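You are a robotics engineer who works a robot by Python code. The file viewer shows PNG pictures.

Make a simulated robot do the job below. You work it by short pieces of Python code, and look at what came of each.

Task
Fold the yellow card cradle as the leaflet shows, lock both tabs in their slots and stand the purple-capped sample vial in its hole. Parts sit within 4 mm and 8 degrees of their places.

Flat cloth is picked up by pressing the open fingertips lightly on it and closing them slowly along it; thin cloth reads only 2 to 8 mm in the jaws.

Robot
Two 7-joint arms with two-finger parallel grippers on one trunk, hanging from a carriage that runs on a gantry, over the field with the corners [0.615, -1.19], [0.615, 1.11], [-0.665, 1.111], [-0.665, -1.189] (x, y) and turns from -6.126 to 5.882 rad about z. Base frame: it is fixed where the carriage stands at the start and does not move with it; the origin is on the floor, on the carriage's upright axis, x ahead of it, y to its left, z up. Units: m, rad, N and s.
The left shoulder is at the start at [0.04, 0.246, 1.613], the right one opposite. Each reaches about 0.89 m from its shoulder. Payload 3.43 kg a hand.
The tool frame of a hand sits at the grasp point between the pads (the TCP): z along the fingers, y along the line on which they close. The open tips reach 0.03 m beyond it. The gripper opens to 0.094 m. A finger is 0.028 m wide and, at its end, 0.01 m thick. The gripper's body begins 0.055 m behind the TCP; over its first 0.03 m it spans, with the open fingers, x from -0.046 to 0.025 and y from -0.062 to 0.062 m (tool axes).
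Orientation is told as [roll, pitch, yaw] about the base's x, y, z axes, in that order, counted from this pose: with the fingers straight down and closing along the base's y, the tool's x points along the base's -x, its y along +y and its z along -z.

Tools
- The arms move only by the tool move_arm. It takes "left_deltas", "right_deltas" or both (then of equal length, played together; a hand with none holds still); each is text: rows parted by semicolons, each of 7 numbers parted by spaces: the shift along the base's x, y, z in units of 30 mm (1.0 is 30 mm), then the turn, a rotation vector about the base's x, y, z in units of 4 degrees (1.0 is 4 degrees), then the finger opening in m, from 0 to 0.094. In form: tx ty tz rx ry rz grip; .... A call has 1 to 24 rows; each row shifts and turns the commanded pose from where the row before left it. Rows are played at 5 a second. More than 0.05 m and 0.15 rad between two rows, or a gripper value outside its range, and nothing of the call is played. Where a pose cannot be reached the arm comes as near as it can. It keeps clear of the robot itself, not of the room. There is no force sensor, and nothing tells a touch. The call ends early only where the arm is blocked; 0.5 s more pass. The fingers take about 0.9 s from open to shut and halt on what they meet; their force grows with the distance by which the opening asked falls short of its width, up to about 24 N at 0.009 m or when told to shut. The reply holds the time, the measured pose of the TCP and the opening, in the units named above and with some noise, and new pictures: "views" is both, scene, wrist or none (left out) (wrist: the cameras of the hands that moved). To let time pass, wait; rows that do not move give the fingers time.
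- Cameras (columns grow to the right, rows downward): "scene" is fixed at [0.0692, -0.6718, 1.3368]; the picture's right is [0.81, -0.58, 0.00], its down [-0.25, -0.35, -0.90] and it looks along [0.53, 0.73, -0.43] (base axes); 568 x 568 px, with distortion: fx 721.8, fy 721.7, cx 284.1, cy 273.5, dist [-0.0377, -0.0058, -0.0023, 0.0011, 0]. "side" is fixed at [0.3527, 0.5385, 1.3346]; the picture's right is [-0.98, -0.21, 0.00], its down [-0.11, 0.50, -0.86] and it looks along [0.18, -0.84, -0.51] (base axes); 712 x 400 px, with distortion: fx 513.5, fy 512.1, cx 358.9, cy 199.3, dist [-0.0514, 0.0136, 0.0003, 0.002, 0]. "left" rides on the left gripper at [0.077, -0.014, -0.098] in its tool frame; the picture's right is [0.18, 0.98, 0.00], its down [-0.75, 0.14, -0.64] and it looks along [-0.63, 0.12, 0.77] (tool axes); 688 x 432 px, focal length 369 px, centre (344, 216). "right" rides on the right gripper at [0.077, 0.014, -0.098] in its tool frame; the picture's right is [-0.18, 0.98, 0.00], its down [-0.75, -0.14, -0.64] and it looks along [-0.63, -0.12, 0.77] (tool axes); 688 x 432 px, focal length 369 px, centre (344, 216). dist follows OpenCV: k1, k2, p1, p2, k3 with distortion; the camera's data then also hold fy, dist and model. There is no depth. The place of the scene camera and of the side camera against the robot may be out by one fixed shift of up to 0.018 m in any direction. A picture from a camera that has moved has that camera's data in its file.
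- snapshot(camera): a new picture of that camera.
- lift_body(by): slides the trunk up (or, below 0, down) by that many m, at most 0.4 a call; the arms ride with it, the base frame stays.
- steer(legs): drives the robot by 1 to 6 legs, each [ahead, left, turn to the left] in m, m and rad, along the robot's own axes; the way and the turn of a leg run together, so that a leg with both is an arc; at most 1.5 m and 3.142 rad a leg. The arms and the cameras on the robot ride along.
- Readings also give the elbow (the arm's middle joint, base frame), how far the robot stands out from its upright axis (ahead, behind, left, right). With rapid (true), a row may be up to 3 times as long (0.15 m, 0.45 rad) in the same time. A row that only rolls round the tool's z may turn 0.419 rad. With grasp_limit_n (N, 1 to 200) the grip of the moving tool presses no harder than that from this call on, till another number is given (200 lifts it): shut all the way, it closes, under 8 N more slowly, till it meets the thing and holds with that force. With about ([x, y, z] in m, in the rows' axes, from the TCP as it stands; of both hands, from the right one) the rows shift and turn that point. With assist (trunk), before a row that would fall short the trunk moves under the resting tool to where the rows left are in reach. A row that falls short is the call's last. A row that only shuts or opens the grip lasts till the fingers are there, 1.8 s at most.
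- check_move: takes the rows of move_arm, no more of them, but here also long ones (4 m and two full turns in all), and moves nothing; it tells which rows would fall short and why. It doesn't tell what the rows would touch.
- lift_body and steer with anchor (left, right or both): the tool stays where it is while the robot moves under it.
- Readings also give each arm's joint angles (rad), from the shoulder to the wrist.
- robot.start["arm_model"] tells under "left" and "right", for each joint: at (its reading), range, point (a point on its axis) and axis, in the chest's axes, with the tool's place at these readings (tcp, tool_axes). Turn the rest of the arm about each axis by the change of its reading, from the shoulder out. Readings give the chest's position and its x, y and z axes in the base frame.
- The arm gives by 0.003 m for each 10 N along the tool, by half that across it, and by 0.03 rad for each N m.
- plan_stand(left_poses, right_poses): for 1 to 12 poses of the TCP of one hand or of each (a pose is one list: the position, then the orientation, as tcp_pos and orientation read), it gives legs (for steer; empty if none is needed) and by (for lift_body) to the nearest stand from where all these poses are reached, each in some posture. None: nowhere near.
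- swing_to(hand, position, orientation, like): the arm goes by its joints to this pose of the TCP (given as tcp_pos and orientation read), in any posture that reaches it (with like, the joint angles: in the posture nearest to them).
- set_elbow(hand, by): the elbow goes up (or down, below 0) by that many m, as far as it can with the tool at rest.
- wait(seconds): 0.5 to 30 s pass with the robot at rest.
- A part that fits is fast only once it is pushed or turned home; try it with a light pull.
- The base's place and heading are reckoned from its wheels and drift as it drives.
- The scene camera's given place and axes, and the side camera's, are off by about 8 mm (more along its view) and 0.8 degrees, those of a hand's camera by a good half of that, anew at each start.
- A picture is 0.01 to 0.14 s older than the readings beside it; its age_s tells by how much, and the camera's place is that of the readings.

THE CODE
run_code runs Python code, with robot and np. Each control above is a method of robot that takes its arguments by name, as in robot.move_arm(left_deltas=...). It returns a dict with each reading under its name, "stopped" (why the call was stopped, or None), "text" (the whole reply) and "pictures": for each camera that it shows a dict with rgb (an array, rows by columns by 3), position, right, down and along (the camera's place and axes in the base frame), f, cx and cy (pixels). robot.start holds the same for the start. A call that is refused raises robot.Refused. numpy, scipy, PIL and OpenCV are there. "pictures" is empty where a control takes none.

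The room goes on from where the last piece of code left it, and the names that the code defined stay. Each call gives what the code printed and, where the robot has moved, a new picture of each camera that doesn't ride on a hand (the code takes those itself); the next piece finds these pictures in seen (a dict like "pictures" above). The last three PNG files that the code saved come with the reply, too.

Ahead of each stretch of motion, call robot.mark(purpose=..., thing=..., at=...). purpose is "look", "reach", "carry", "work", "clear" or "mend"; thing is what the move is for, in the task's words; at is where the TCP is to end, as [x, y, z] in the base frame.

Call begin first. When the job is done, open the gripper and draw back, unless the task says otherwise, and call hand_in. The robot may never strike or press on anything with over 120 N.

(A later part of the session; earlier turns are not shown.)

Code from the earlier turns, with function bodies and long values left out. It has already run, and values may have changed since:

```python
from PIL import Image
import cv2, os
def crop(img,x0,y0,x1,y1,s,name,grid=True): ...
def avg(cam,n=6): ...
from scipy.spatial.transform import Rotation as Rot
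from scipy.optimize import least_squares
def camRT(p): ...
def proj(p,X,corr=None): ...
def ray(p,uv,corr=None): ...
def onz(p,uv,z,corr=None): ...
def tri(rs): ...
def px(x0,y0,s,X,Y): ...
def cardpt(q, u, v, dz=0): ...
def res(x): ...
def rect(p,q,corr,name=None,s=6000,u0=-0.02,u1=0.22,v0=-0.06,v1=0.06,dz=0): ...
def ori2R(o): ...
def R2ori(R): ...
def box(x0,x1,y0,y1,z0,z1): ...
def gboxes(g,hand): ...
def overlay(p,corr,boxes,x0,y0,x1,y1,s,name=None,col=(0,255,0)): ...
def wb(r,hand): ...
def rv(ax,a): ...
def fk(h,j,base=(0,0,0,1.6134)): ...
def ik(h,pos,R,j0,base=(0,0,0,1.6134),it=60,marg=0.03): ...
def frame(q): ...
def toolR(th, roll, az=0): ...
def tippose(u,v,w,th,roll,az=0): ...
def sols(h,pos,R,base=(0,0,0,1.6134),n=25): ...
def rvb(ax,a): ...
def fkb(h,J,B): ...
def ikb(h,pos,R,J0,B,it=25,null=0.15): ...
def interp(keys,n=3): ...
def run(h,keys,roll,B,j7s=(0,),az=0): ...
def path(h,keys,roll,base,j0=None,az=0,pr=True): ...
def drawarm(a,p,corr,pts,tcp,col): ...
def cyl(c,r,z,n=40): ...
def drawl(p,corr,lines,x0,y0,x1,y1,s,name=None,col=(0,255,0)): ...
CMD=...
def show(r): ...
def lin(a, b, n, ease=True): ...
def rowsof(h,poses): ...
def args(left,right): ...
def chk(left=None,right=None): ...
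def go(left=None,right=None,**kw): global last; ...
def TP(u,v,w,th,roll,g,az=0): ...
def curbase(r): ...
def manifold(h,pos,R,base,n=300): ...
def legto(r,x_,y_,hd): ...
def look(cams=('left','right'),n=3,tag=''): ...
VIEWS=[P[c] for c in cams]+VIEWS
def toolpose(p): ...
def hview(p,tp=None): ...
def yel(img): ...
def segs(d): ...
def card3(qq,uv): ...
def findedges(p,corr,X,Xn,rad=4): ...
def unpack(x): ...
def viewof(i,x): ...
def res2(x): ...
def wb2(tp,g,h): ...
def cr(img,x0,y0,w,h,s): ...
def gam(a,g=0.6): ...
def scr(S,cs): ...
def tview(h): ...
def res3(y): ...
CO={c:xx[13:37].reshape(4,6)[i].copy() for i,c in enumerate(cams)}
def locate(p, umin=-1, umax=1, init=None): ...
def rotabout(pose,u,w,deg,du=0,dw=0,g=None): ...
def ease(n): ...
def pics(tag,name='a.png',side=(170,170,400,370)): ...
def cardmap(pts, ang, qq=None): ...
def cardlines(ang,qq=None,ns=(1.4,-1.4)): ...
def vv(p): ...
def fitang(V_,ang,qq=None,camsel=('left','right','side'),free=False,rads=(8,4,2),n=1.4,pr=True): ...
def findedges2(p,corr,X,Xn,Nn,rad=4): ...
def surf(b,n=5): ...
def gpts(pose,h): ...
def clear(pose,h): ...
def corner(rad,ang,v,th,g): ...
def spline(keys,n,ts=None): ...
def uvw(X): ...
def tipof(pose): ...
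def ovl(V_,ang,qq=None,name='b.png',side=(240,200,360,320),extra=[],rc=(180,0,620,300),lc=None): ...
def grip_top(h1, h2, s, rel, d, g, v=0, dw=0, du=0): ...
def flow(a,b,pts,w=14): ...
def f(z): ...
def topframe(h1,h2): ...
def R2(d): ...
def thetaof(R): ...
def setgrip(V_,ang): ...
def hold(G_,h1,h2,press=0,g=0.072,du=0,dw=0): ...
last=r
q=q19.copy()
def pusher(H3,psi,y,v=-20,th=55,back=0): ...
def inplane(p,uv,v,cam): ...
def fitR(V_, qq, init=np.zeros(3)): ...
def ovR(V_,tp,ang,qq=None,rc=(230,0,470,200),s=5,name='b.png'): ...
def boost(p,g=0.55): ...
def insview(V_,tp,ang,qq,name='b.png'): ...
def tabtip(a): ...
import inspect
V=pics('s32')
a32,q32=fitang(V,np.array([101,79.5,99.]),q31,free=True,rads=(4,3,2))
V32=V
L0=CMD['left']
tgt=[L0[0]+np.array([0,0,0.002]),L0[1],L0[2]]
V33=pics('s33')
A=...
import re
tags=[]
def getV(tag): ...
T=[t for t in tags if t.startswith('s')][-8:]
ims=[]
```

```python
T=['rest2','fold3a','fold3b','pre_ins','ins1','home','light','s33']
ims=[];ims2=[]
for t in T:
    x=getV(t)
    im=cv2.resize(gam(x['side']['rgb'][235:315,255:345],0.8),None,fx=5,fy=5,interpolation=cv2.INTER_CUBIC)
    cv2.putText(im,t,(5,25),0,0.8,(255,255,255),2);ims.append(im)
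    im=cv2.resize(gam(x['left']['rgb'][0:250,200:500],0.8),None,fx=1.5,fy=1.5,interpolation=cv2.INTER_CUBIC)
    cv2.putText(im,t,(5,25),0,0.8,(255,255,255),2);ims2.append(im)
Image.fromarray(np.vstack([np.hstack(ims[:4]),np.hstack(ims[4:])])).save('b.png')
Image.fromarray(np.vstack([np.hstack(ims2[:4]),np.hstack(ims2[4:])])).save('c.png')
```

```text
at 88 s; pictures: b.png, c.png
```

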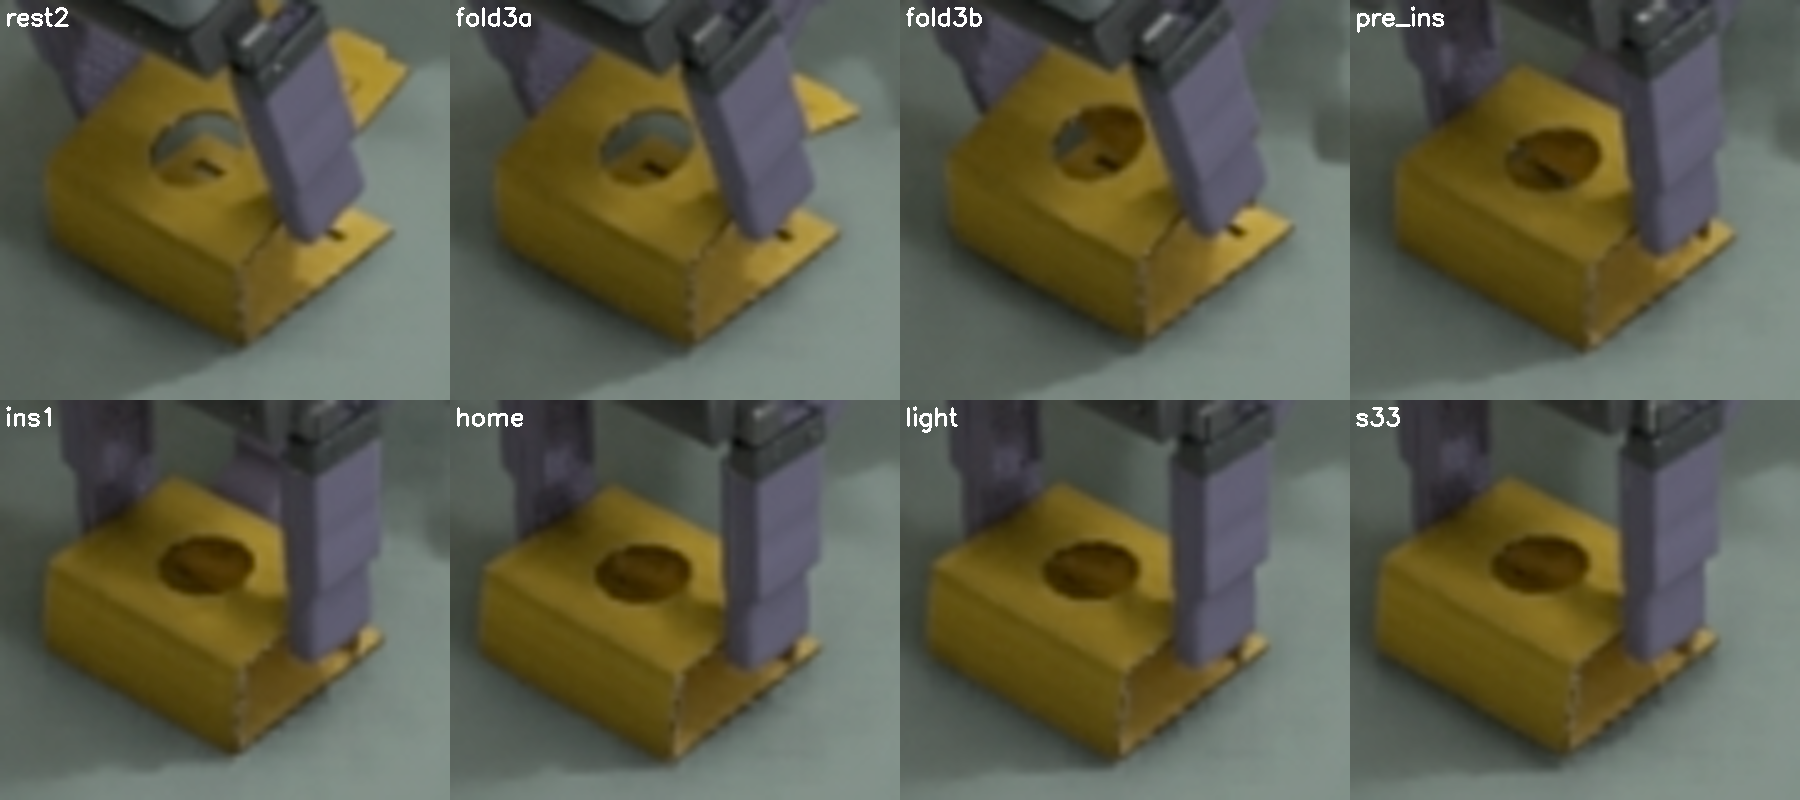

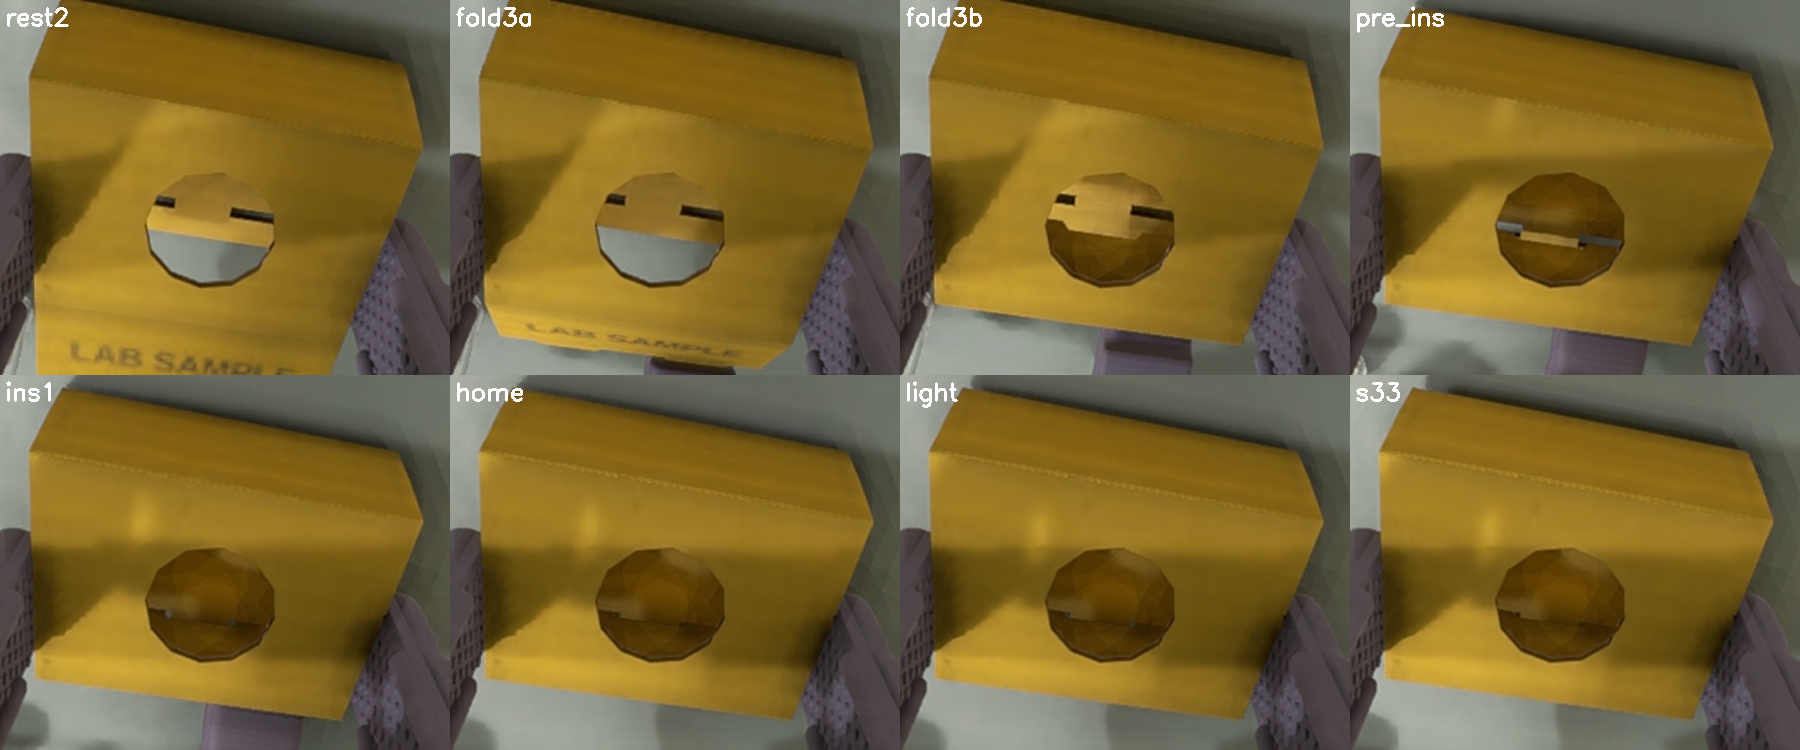

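```python
q_old=q.copy(); q=q32.copy()
Ls32=getV('s32')['side']['cmd']['left']
U,Vv,W,O=frame(q)
def P3(u,v,w): 
    U,V_,W,O=frame(q); return O+(u*U+v*V_+w*W)/1000
piv=P3(70.6,0,-2.8)
def tiltT(al,lift):
    Rm=rv(frame(q)[1],np.radians(al)); return Rm, piv+np.array([0,0,lift/1000])-Rm@piv
Rm,tm=tiltT(35,0); print('lip end after tilt',uvw(Rm@P3(0,0,-1.4)+tm))
def Lpose(al,lift,du=0,dw=0,g=0.072):
    Rm,tm=tiltT(al,lift); U,V_,W,O=frame(q); return (Rm@(Ls32[0]+(du*U+dw*W)/1000)+tm,Rm@Ls32[1],g)
RB=np.array([0,0,0.003])   # right hand stands about 3 mm above its tracked command
def Rpose(al,lift,u,w,g,v=0):
    Rm,tm=tiltT(al,lift); p=TP(u,v,w,90,-90,g); return (Rm@p[0]+tm-RB,Rm@p[1],g)
n=12
s=ease(n) if callable(ease) else None
print(s)
Lp=[Lpose(35*k,2+2*k) for k in s]
Rp=lin(CMD['right'],Rpose(35,4,-8,-1.4,0.014),n)
print(tipof(Lp[-1]),thetaof(Lp[-1][1]),tipof(Rp[-1]),thetaof(Rp[-1][1]))
chk(Lp,Rp)
from scipy.spatial import cKDTree
def hh(l,r): return 1000*cKDTree(np.vstack(gpts(l,'left'))).query(np.vstack(gpts(r,'right')))[0].min()
for l,r_ in list(zip(Lp,Rp))[::2]+[(Lp[-1],Rpose(35,4,9,-1.4,0.01))]: print(clear(l,'left'),clear(r_,'right'),round(hh(l,r_)))
```

```text
lip end after tilt [13.5709  0.     38.8413]
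[0.0436 0.1069 0.1879 0.2833 0.389  0.5    0.611  0.7167 0.8121 0.8931 0.9564 1.    ]
[49.9612  1.7858 44.279 ] -31.133102549737885 [ 7.0177  0.     44.4299] 55.0
every row is in reach
[ 26. 111.  78. 264.  71.] [ 35.  51. 131. 390.  53.] 41
[ 30. 114.  79. 249.  76.] [ 34.  51. 130. 384.  52.] 39
[ 33. 115.  79. 229.  81.] [ 34.  52. 128. 375.  51.] 38
[ 36. 114.  79. 207.  86.] [ 34.  53. 126. 366.  46.] 35
[ 38. 111.  78. 188.  91.] [ 34.  54. 124. 357.  43.] 32
[ 39. 105.  77. 175.  95.] [ 33.  55. 123. 351.  41.] 31
[ 40. 102.  77. 171.  97.] [ 25.  45. 113. 336.  38.] 22
at 88 s; pictures: scene, side
```

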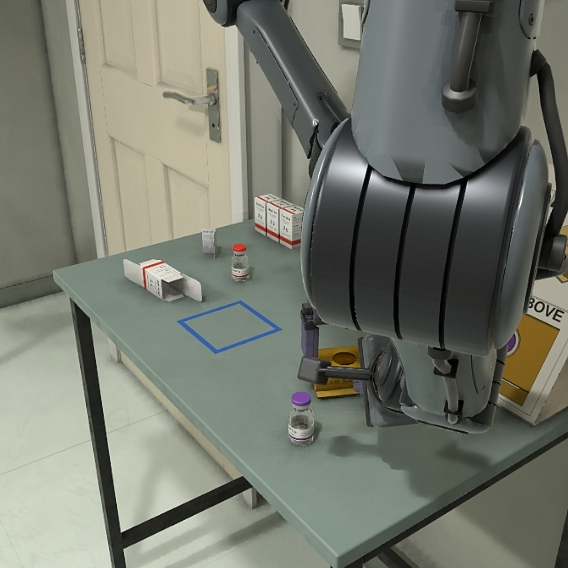

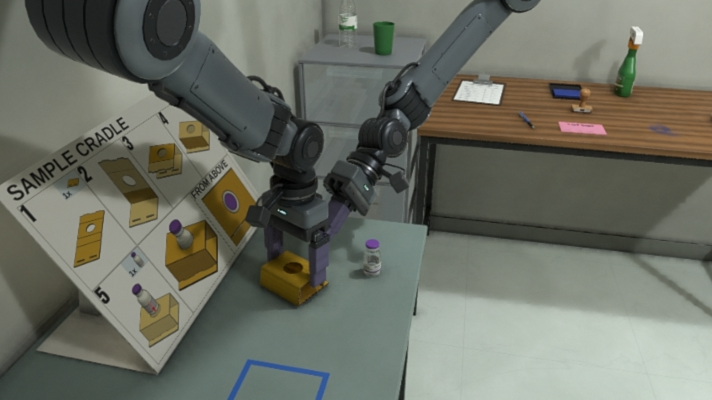

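```python
robot.mark(purpose='mend',thing='yellow card cradle (offer its lip to the other hand to square it)',at=list(Rp[-1][0]))
r=go(Lp,Rp)
V34=pics('s34')
def tlines(al,lift,ang,du=0,dw=0):
    Rm,tm=tiltT(al,lift); U,V_,W,O=frame(q)
    return [(np.array(l)+(du*U+dw*W)/1000)@Rm.T+tm for l in cardlines(ang,q)]
aS=np.array([101,79.5,99.4])
L=tlines(35,4,aS)
a=drawl(vv(V34['right']),CO['right'],L,220,0,480,220,4);b=drawl(V34['side'],CO['side'],L,240,200,360,320,6)
H=max(a.shape[0],b.shape[0]);pad=lambda z:np.pad(z,((0,H-z.shape[0]),(0,0),(0,0)))
Image.fromarray(np.hstack([pad(a),pad(b)])).save('b.png')
```

```text
left [ 0.5987 -0.0506  0.8742] tip uvw [49.6 -0.3 45.5] err mm [ 1.8 -1.2  1.2] deg [-0.1 -0.1 -0.4] g 0.0829 j [-0.03  0.95 -1.2   1.59 -0.39 -0.09 -0.07]
right [ 0.5628 -0.1264  0.8675] tip uvw [ 5.9 -1.4 47.2] err mm [ 0.7 -1.6  2.8] deg [ 0.   0.  -0.1] g 0.014 j [-0.16  0.1  -0.96  1.09 -0.39 -0.05  1.2 ]
t 90.4 base [0.3906, -0.209, -0.382] chest [0.3892, -0.2102, 1.5519]
at 90 s; pictures: scene, side, a.png, b.png
```

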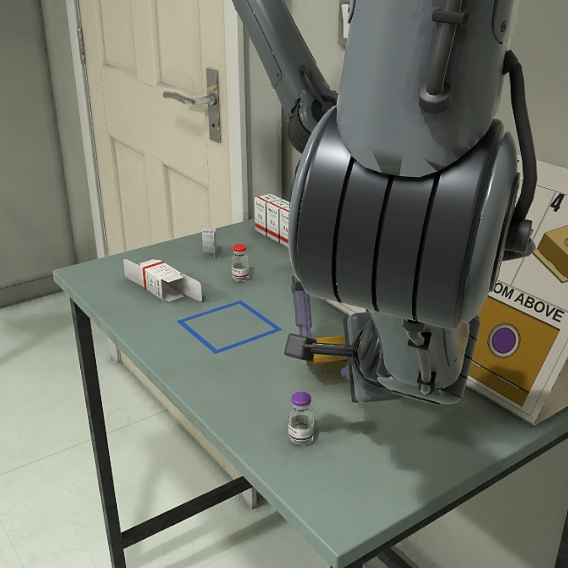

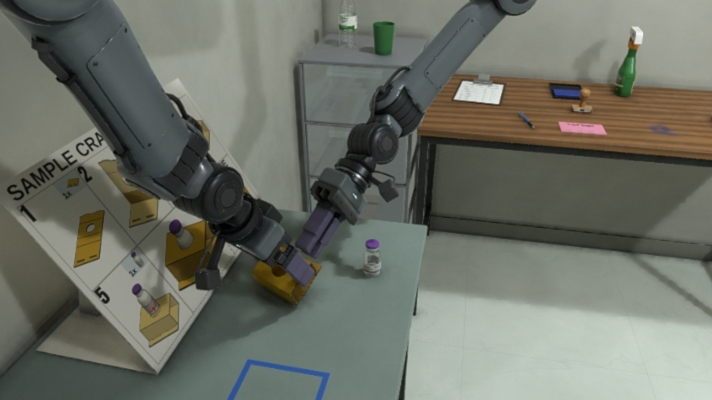

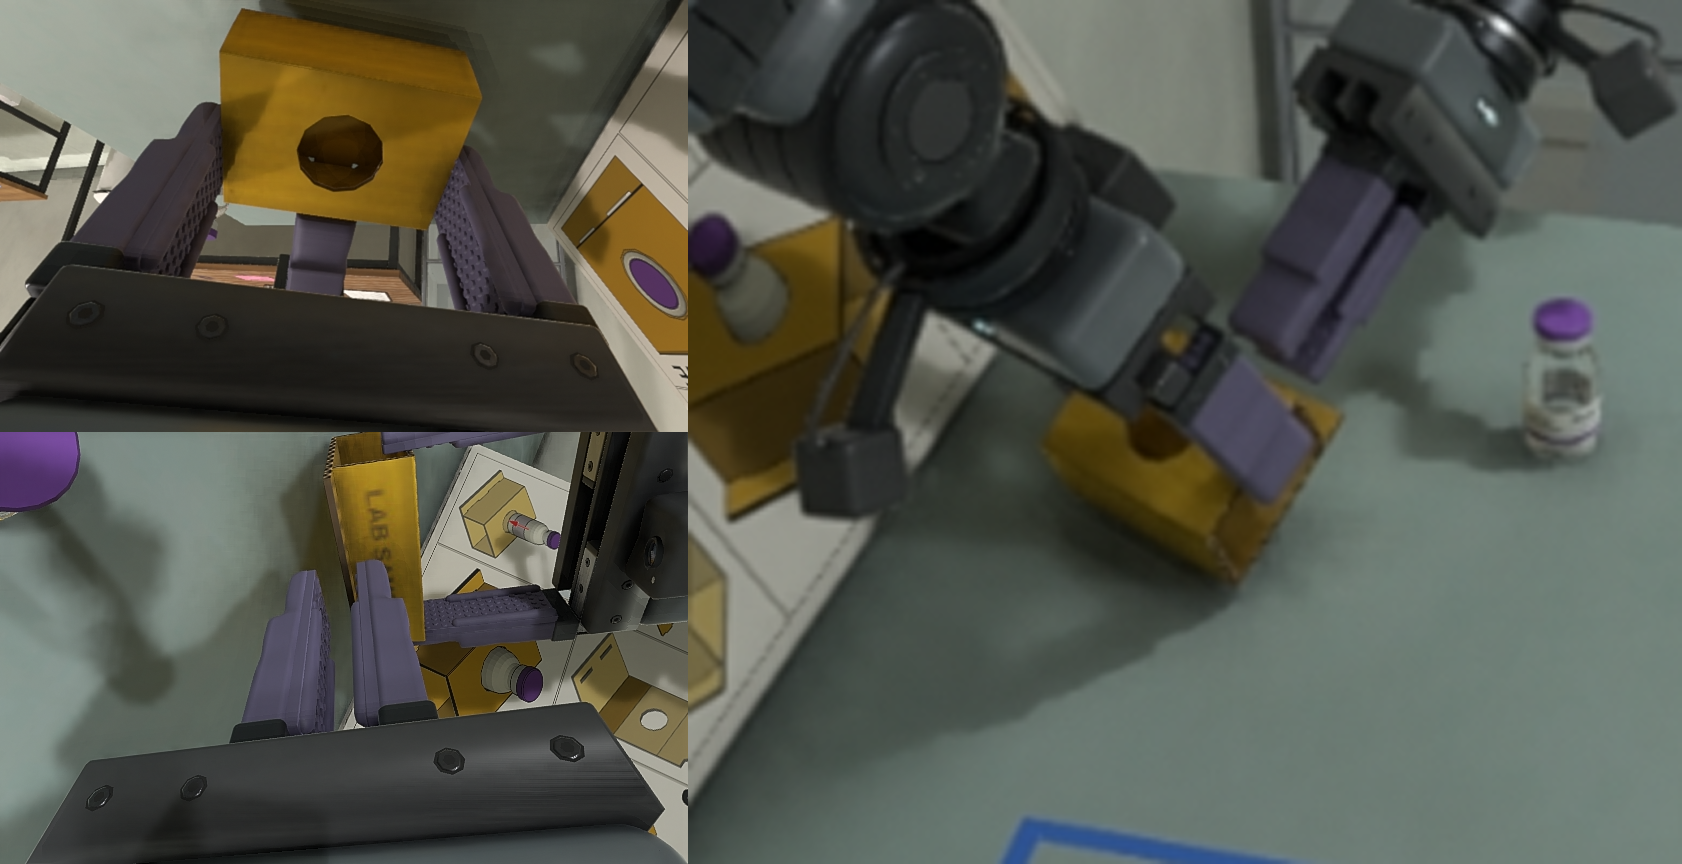

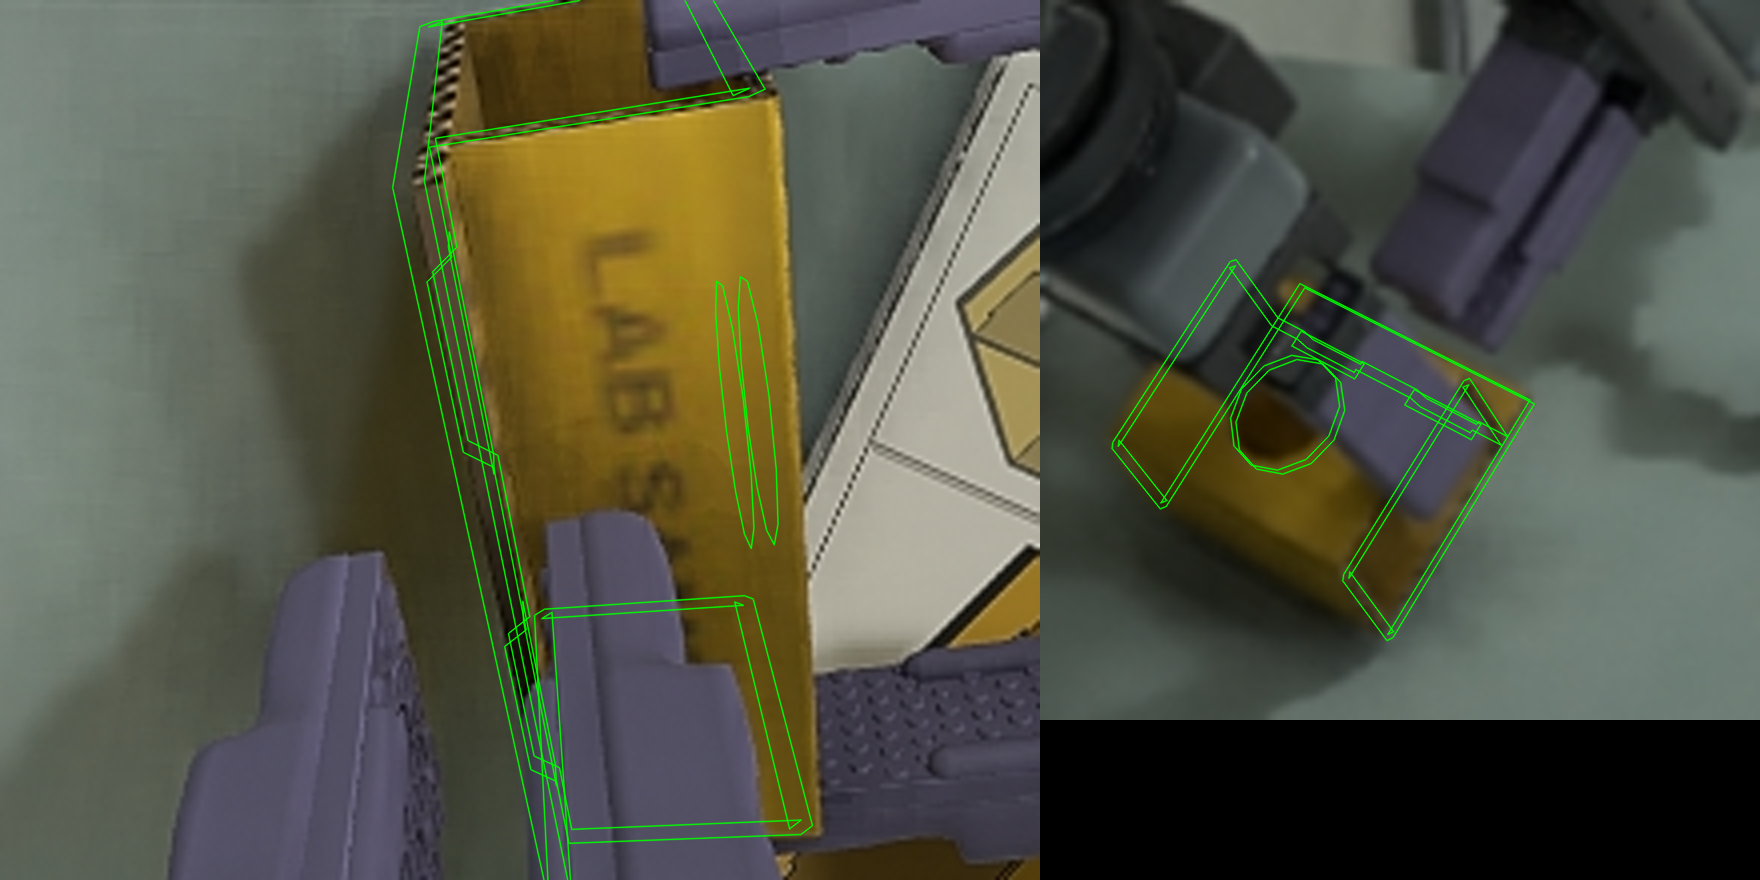

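```python
print(CO)
Image.fromarray(cv2.resize(gam(V34['right']['rgb'][0:220,270:470],0.7),None,fx=6,fy=6,interpolation=cv2.INTER_CUBIC)).save('b.png')
```

```text
{'scene': array([-0.0024,  0.0034, -0.0057, -0.0016,  0.0028, -0.0012]), 'side': array([ 0.0059, -0.0102,  0.0081, -0.0011, -0.0011, -0.0056]), 'left': array([ 0.003 ,  0.    ,  0.0039,  0.0078,  0.0041, -0.0009]), 'right': array([-0.    , -0.0003,  0.0001, -0.0068, -0.0077, -0.0004])}
at 90 s; pictures: b.png
```

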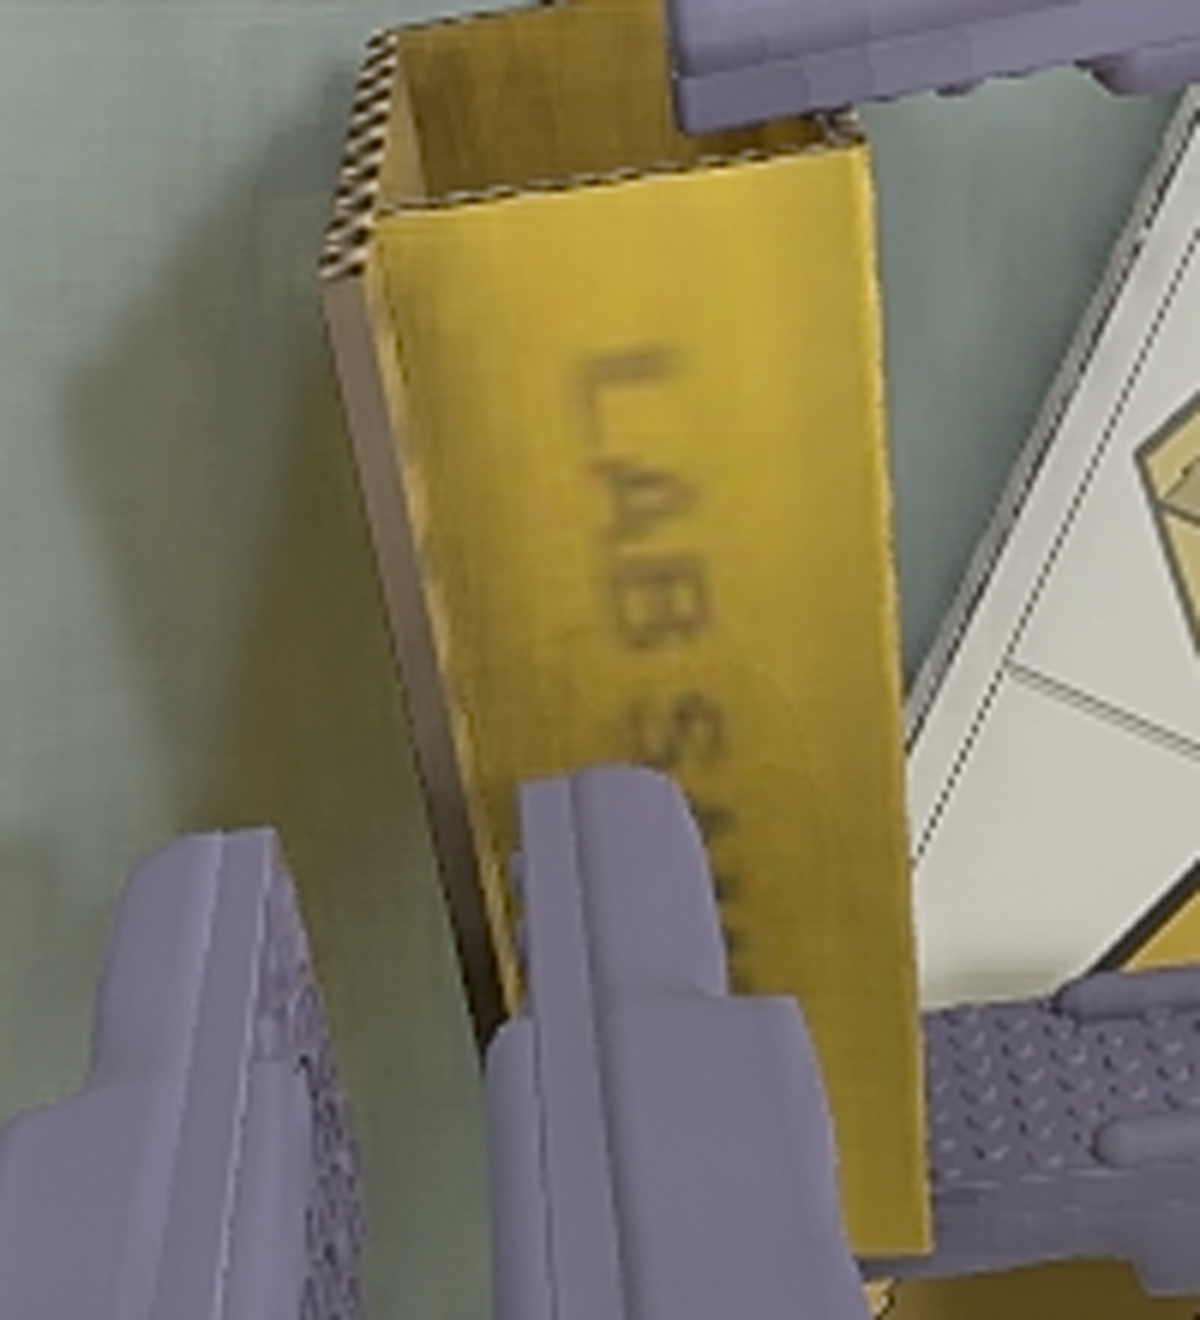

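```python
pr=vv(V34['right']); tp,tR=toolpose(V34['right'])
z6=lambda X,Y:((X+.5)/6-.5+270,(Y+.5)/6-.5)
Wd=83.5/2
def model(s):
    ang=np.array([90+s,90.5-s,88.4+s])
    C=lambda u,v,n:cardmap([(u,v,n)],ang,q)[0]
    h3=C(156.4,0,0); 
    pts=[C(0,Wd,-1.4),C(0,Wd,1.4),C(69.2-1e-3,Wd,-1.4),C(185.4,Wd,-1.4),C(156.41,Wd,-1.4),C(156.41,-Wd,-1.4)]
    lines=[(C(0,Wd,-1.4),C(0,-Wd,-1.4)),(C(0,Wd,1.4),C(0,-Wd,1.4)),(C(185.4,Wd,-1.4),C(156.41,Wd,-1.4))]
    return np.array(pts),lines
obs=np.array([z6(320,280),z6(365,277),z6(372,35),z6(372,225),z6(860,152),z6(922,1252)])
wt=np.array([1,1,.6,.7,.5,.5])[:,None]
lo=[z6(483,1065),z6(508,1020),z6(620,190)]
Rm,tm=tiltT(35,4); U,Vv,W,O=frame(q); Ut,Wt=Rm@U,Rm@W; c0=Rm@P3(0,0,-1.4)+tm
def xf(X,z):
    X=np.atleast_2d(X)@Rm.T+tm
    Rz=Rot.from_rotvec(np.radians(z[3]*Ut+z[4]*Vv+z[5]*Wt)).as_matrix()
    return (X-c0)@Rz.T+c0+(z[0]*Ut+z[1]*Vv+z[2]*Wt)/1000
def f(z):
    P,Ls=model(z[6]);r=[((proj(pr,xf(P,z),CO['right'])-obs)*wt).ravel()/0.5]
    for (a,b),o in zip(Ls,lo):
        a,b=proj(pr,xf(np.array([a,b]),z),CO['right']);t=(b-a)/np.linalg.norm(b-a);r.append([((o[0]-a[0])*t[1]-(o[1]-a[1])*t[0])/0.5])
    return np.r_[np.concatenate(r),z[:3]/2,z[3:6]/1.0,(z[6]-11)/6]
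s_=least_squares(f,np.r_[np.zeros(6),11.]);zz=s_.x
print(np.round(zz,2),'sd',np.round(np.sqrt(np.diag(np.linalg.inv(s_.jac.T@s_.jac))),2),np.round(s_.fun,1))
intool=lambda X:1000*(X-tp)@tR
for uvn in [(0,12,-1.4),(0,-12,-1.4),(10,0,-1.4),(69,0,-1.4)]: print(uvn,np.round(intool(xf(P3(*uvn),zz)[0]),1))
print('tool y along Wt:',tR[:,1]@Wt)
# fingertip corners, check of the camera's mount
for X,Y in [(274,828),(521,788)]:
    o,d=pr['position'],None
    g=lambda xy:proj(pr,(tp+tR@np.array([xy[0],xy[1],30])/1000)[None],CO['right'])[0]-np.array(z6(X,Y))
    print('finger corner x,y',np.round(least_squares(g,[9,0]).x,1))
```

```text
[ 0.35 -0.63  1.53  0.22 -1.35  0.15 10.81] sd [0.84 0.22 0.12 0.18 0.33 0.28 1.26] [-0.3  1.5  0.5 -0.5 -0.5  0.1  1.  -0.5 -0.8  0.1 -0.4  0.6  0.8 -0.8 -1.   0.2 -0.3  0.8  0.2 -1.4  0.2 -0. ]
(0, 12, -1.4) [13.   2.6 38.2]
(0, -12, -1.4) [-11.    2.6  38.3]
(10, 0, -1.4) [ 1.   2.8 48.2]
(69, 0, -1.4) [  1.4   4.2 107.2]
tool y along Wt: 0.999994603400988
finger corner x,y [13.5 -7.8]
finger corner x,y [13.3  8.1]
at 90 s; pictures: none, as the robot has not moved
```

```python
R0=CMD['right']
def Rrel(base,dy,dz,dth,g,dx=0):
    # shift of the fingertip in its own tool axes (mm), and a turn about v at the fingertip
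    R=base[1];tip=base[0]+0.03*R[:,2]+R@np.array([dx,dy,dz])/1000
    Rn=rv(frame(q)[1],np.radians(-dth))@R
    return (tip-0.03*Rn[:,2],Rn,g)
Rpin=Rrel(R0,2.6,17.0,1.3,0.007,dx=1.0)
print(thetaof(Rpin[1]),tipof(Rpin))
mid=Rrel(R0,2.4,7.0,0.8,0.012,dx=0.6)
rows=lin(R0,mid,2)+lin(mid,Rpin,2)+[(Rpin[0],Rpin[1],0.0)]
robot.mark(purpose='mend',thing='yellow card cradle (pinch its lip)',at=list(Rpin[0]))
r=go(right=rows)
V35=pics('s35')
def two(Va,Vb,name='b.png'):
    A=np.hstack([cv2.resize(gam(x['right']['rgb'][0:240,260:470],0.75),None,fx=4,fy=4,interpolation=cv2.INTER_CUBIC) for x in (Va,Vb)])
    Image.fromarray(A).save(name)
two(V34,V35)
LP=[(247,22),(222,52),(466,62),(476,98),(312,160),(356,165),(340,125)]
print(np.round(flow(V34['left']['rgb'],V35['left']['rgb'],LP,w=9),2))
```

```text
56.300000000000004 [22.4345  1.     36.8089]
Traceback (most recent call last):
  File "code68", line 12, in <module>
    r=go(right=rows)
  File "code13", line 38, in go
    last=r;LOG.append(r);show(r);return r
                         ~~~~^^^
  File "code13", line 8, in show
    p=np.array(r[h+'_tcp_pos']);R=ori2R(r[h+'_orientation']);tip=p+0.03*R[:,2]-O
                                  ~~~~~^^^^^^^^^^^^^^^^^^^^^
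  File "code7", line 3, in ori2R
    def ori2R(o): return Rot.from_euler('xyz',o).as_matrix()@R0
                         ~~~~~~~~~~~~~~~~~~~~~~~~~~~~~~~~~~~^~~
ValueError: setting an array element with a sequence. The requested array has an inhomogeneous shape after 1 dimensions. The detected shape was (3,) + inhomogeneous part.
at 92 s; pictures: scene, side
```

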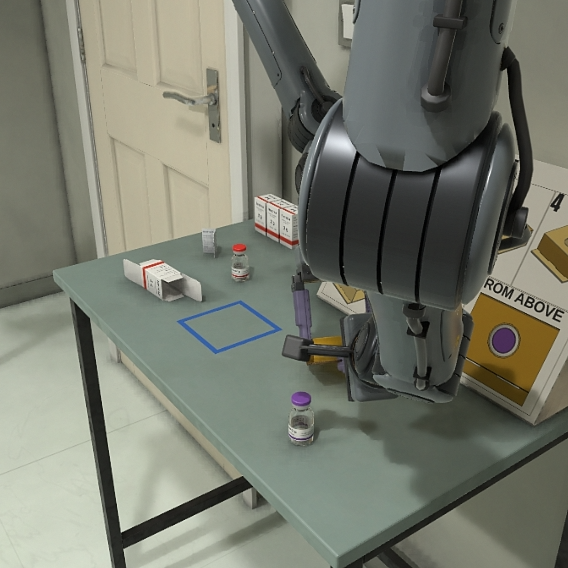

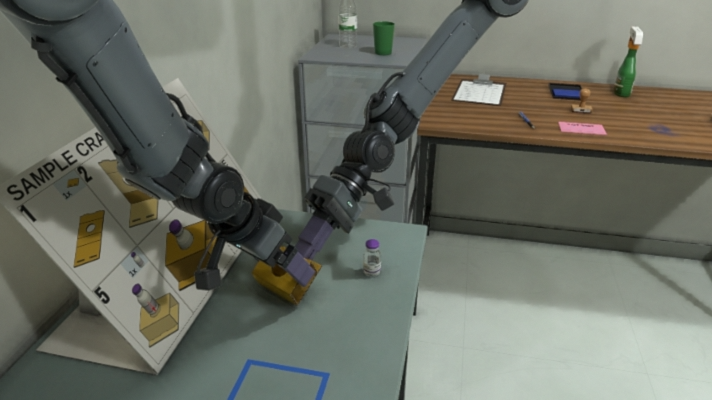

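```python
Rpre=R0; R0=np.diag([-1.,1,-1])
import types,builtins
used=set()
for k_,v_ in list(globals().items()):
    if isinstance(v_,types.FunctionType) and k_ in 'TP go chk show hold pics look fitang ovl frame tipof uvw clear lin args rowsof spline ease thetaof toolpose hview vv proj ray onz tri camRT avg drawl cyl crop cr gam flow gpts gboxes cardmap cardlines tippose toolR ori2R rv yel findedges2 segs surf box'.split():
        used|={n_ for n_ in v_.__code__.co_names if n_ in globals() and not callable(globals()[n_]) and not isinstance(globals()[n_],types.ModuleType)}
print(used)
show(last)
V35=pics('s35')
def two(Va,Vb,name='b.png'):
    A=np.hstack([cv2.resize(gam(x['right']['rgb'][0:240,260:470],0.75),None,fx=4,fy=4,interpolation=cv2.INTER_CUBIC) for x in (Va,Vb)])
    Image.fromarray(A).save(name)
two(V34,V35)
LP=[(247,16),(224,52),(466,55),(476,98),(312,160),(356,165),(340,120)]
print(np.round(flow(V34['left']['rgb'],V35['left']['rgb'],LP,w=9),2))
```

```text
{'T', 'robot', 'CO', 'R0', 'LOG', 'x', 'r_', 'MT', 'TH', 'DIM', 'VIEWS', 'last', 'CMD', 'HU', 'q'}
left [ 0.5986 -0.0506  0.8745] tip uvw [49.6 -0.3 45.8] err mm [ 1.7 -1.2  1.5] deg [-0.1 -0.1 -0.4] g 0.0829 j [-0.03  0.95 -1.2   1.59 -0.39 -0.09 -0.07]
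right [ 0.5693 -0.112   0.8603] tip uvw [22.  -0.9 40.5] err mm [ 1.5 -1.2  3.8] deg [-0.2  0.1 -0.2] g 0.0019 j [-0.13  0.04 -0.96  0.99 -0.39 -0.    1.18]
t 92.1 base [0.3906, -0.209, -0.382] chest [0.3891, -0.2101, 1.5519]
[[ 0.03 -0.03  1.  ]
 [ 0.01 -0.03  1.  ]
 [-0.05 -0.18  0.99]
 [-0.02 -0.03  1.  ]
 [ 0.03 -0.48  0.97]
 [ 0.26 -0.58  0.93]
 [ 0.05  0.    1.  ]]
at 92 s; pictures: a.png, b.png
```

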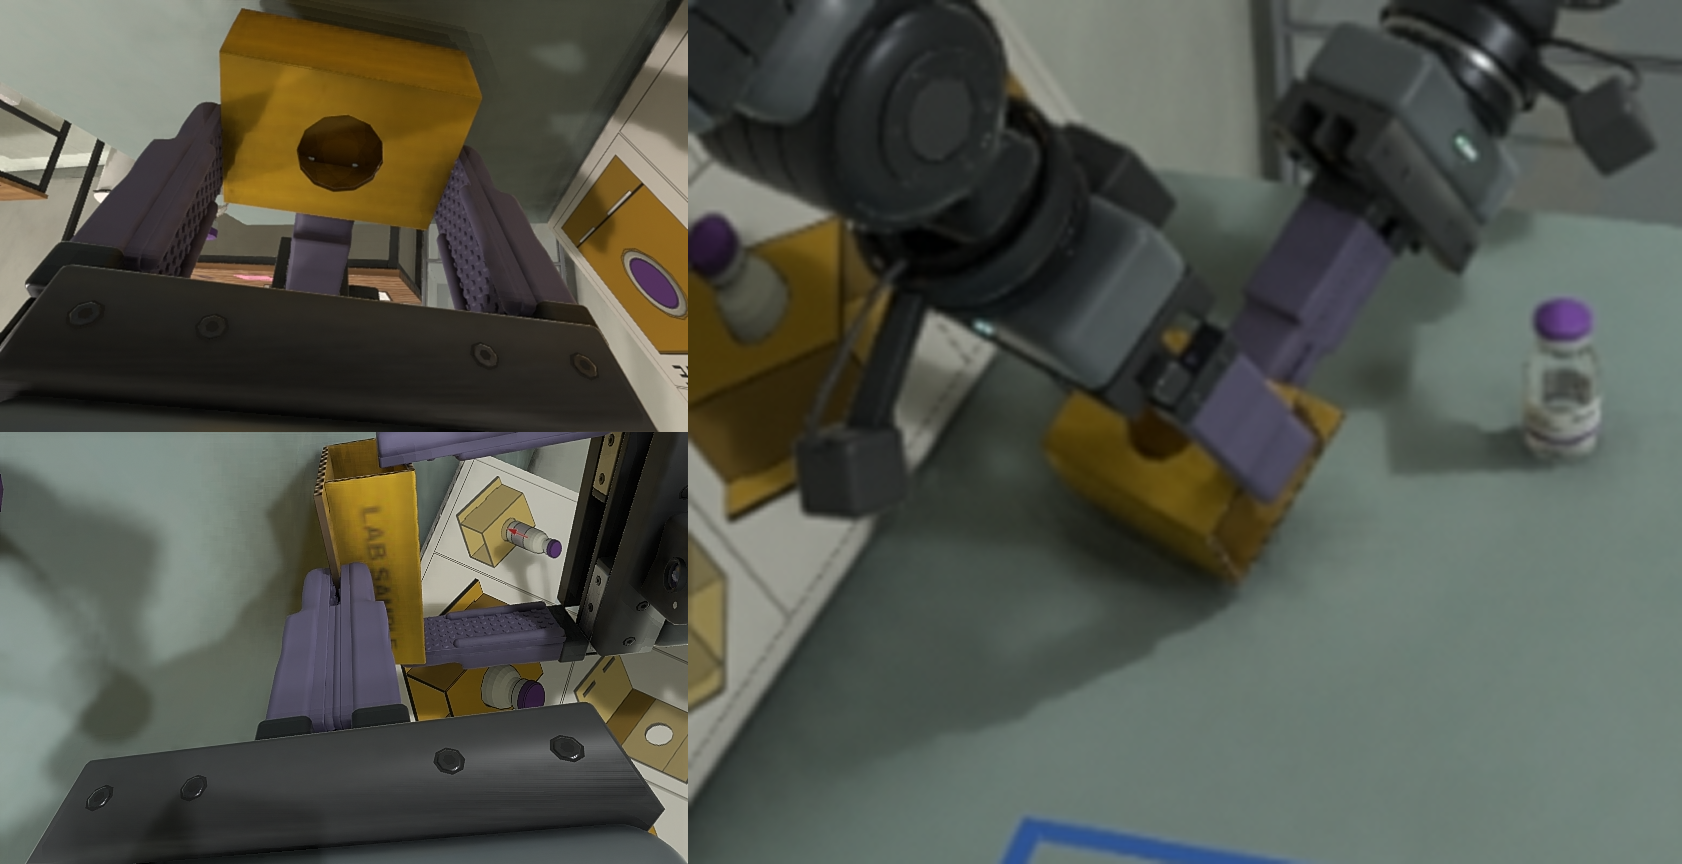

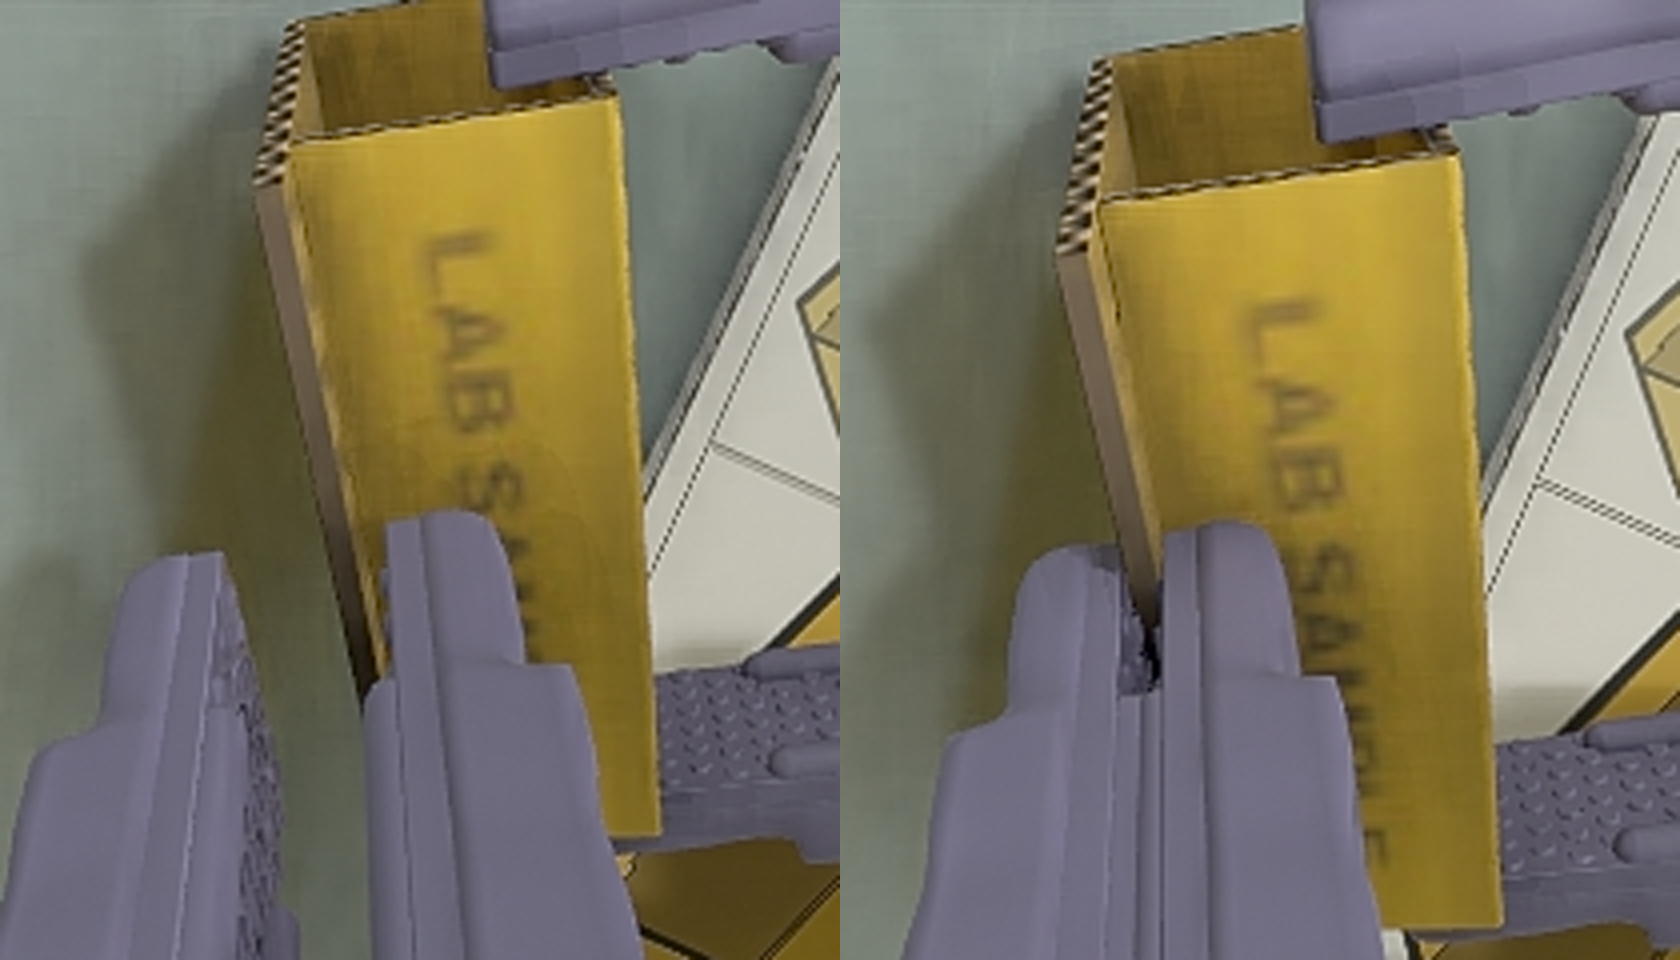

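```python
Rgrip=tuple(CMD['right']); Lgrip=tuple(CMD['left'])
tg=Rrel(Rgrip,-0.5,-6.0,0,0.0)
robot.mark(purpose='mend',thing='yellow card cradle (square its walls)',at=list(tg[0]))
r=go(right=lin(Rgrip,tg,4))
V36=pics('s36')
two(V35,V36)
print(np.round(flow(V35['left']['rgb'],V36['left']['rgb'],LP,w=9),2))
def twoL(Va,Vb,name='c.png'):
    A=np.hstack([cv2.resize(gam(x['left']['rgb'][0:250,200:500],0.75),None,fx=3,fy=3,interpolation=cv2.INTER_CUBIC) for x in (Va,Vb)])
    Image.fromarray(A).save(name)
twoL(V35,V36)
def dpose(Va,Vb):
    Rm_,tm_=tiltT(35,4);U_,V_,W_,O_=frame(q);B=np.stack([Rm_@U_,V_,Rm_@W_],1)
    for h in('left','right'):
        pa,Ra=toolpose(Va[h]);pb,Rb=toolpose(Vb[h])
        print(h,'tip moved (cradle axes)',np.round(1000*(pb+0.03*Rb[:,2]-pa-0.03*Ra[:,2])@B,2),'deg',np.round(np.degrees(Rot.from_matrix(Rb@Ra.T).as_rotvec())@B,2))
dpose(V35,V36)
```

```text
left [ 0.5973 -0.0512  0.8751] tip uvw [48.1  0.7 46.6] err mm [ 0.4 -1.8  2.1] deg [-0.7  0.4 -0.4] g 0.0829 j [-0.03  0.95 -1.2   1.59 -0.39 -0.08 -0.07]
right [ 0.5676 -0.1157  0.8614] tip uvw [17.9 -1.1 41.5] err mm [ 2.1 -0.1  2. ] deg [-0.4  0.1 -0.3] g 0.0019 j [-0.14  0.06 -0.96  1.01 -0.39 -0.01  1.18]
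t 93.1 base [0.3906, -0.209, -0.382] chest [0.3891, -0.2102, 1.5519]
[[-0.04  0.05  1.  ]
 [-0.05 -0.02  1.  ]
 [-0.21 -0.19  0.99]
 [-0.05 -0.09  0.99]
 [-0.08  0.01  0.96]
 [ 0.07  0.18  0.98]
 [-0.2   0.02  1.  ]]
left tip moved (cradle axes) [-1.97  1.12 -0.25] deg [ 0.08  0.72 -0.01]
right tip moved (cradle axes) [-3.65  0.16 -0.91] deg [-0.01  0.05 -0.14]
at 93 s; pictures: scene, side, a.png, b.png, c.png
```

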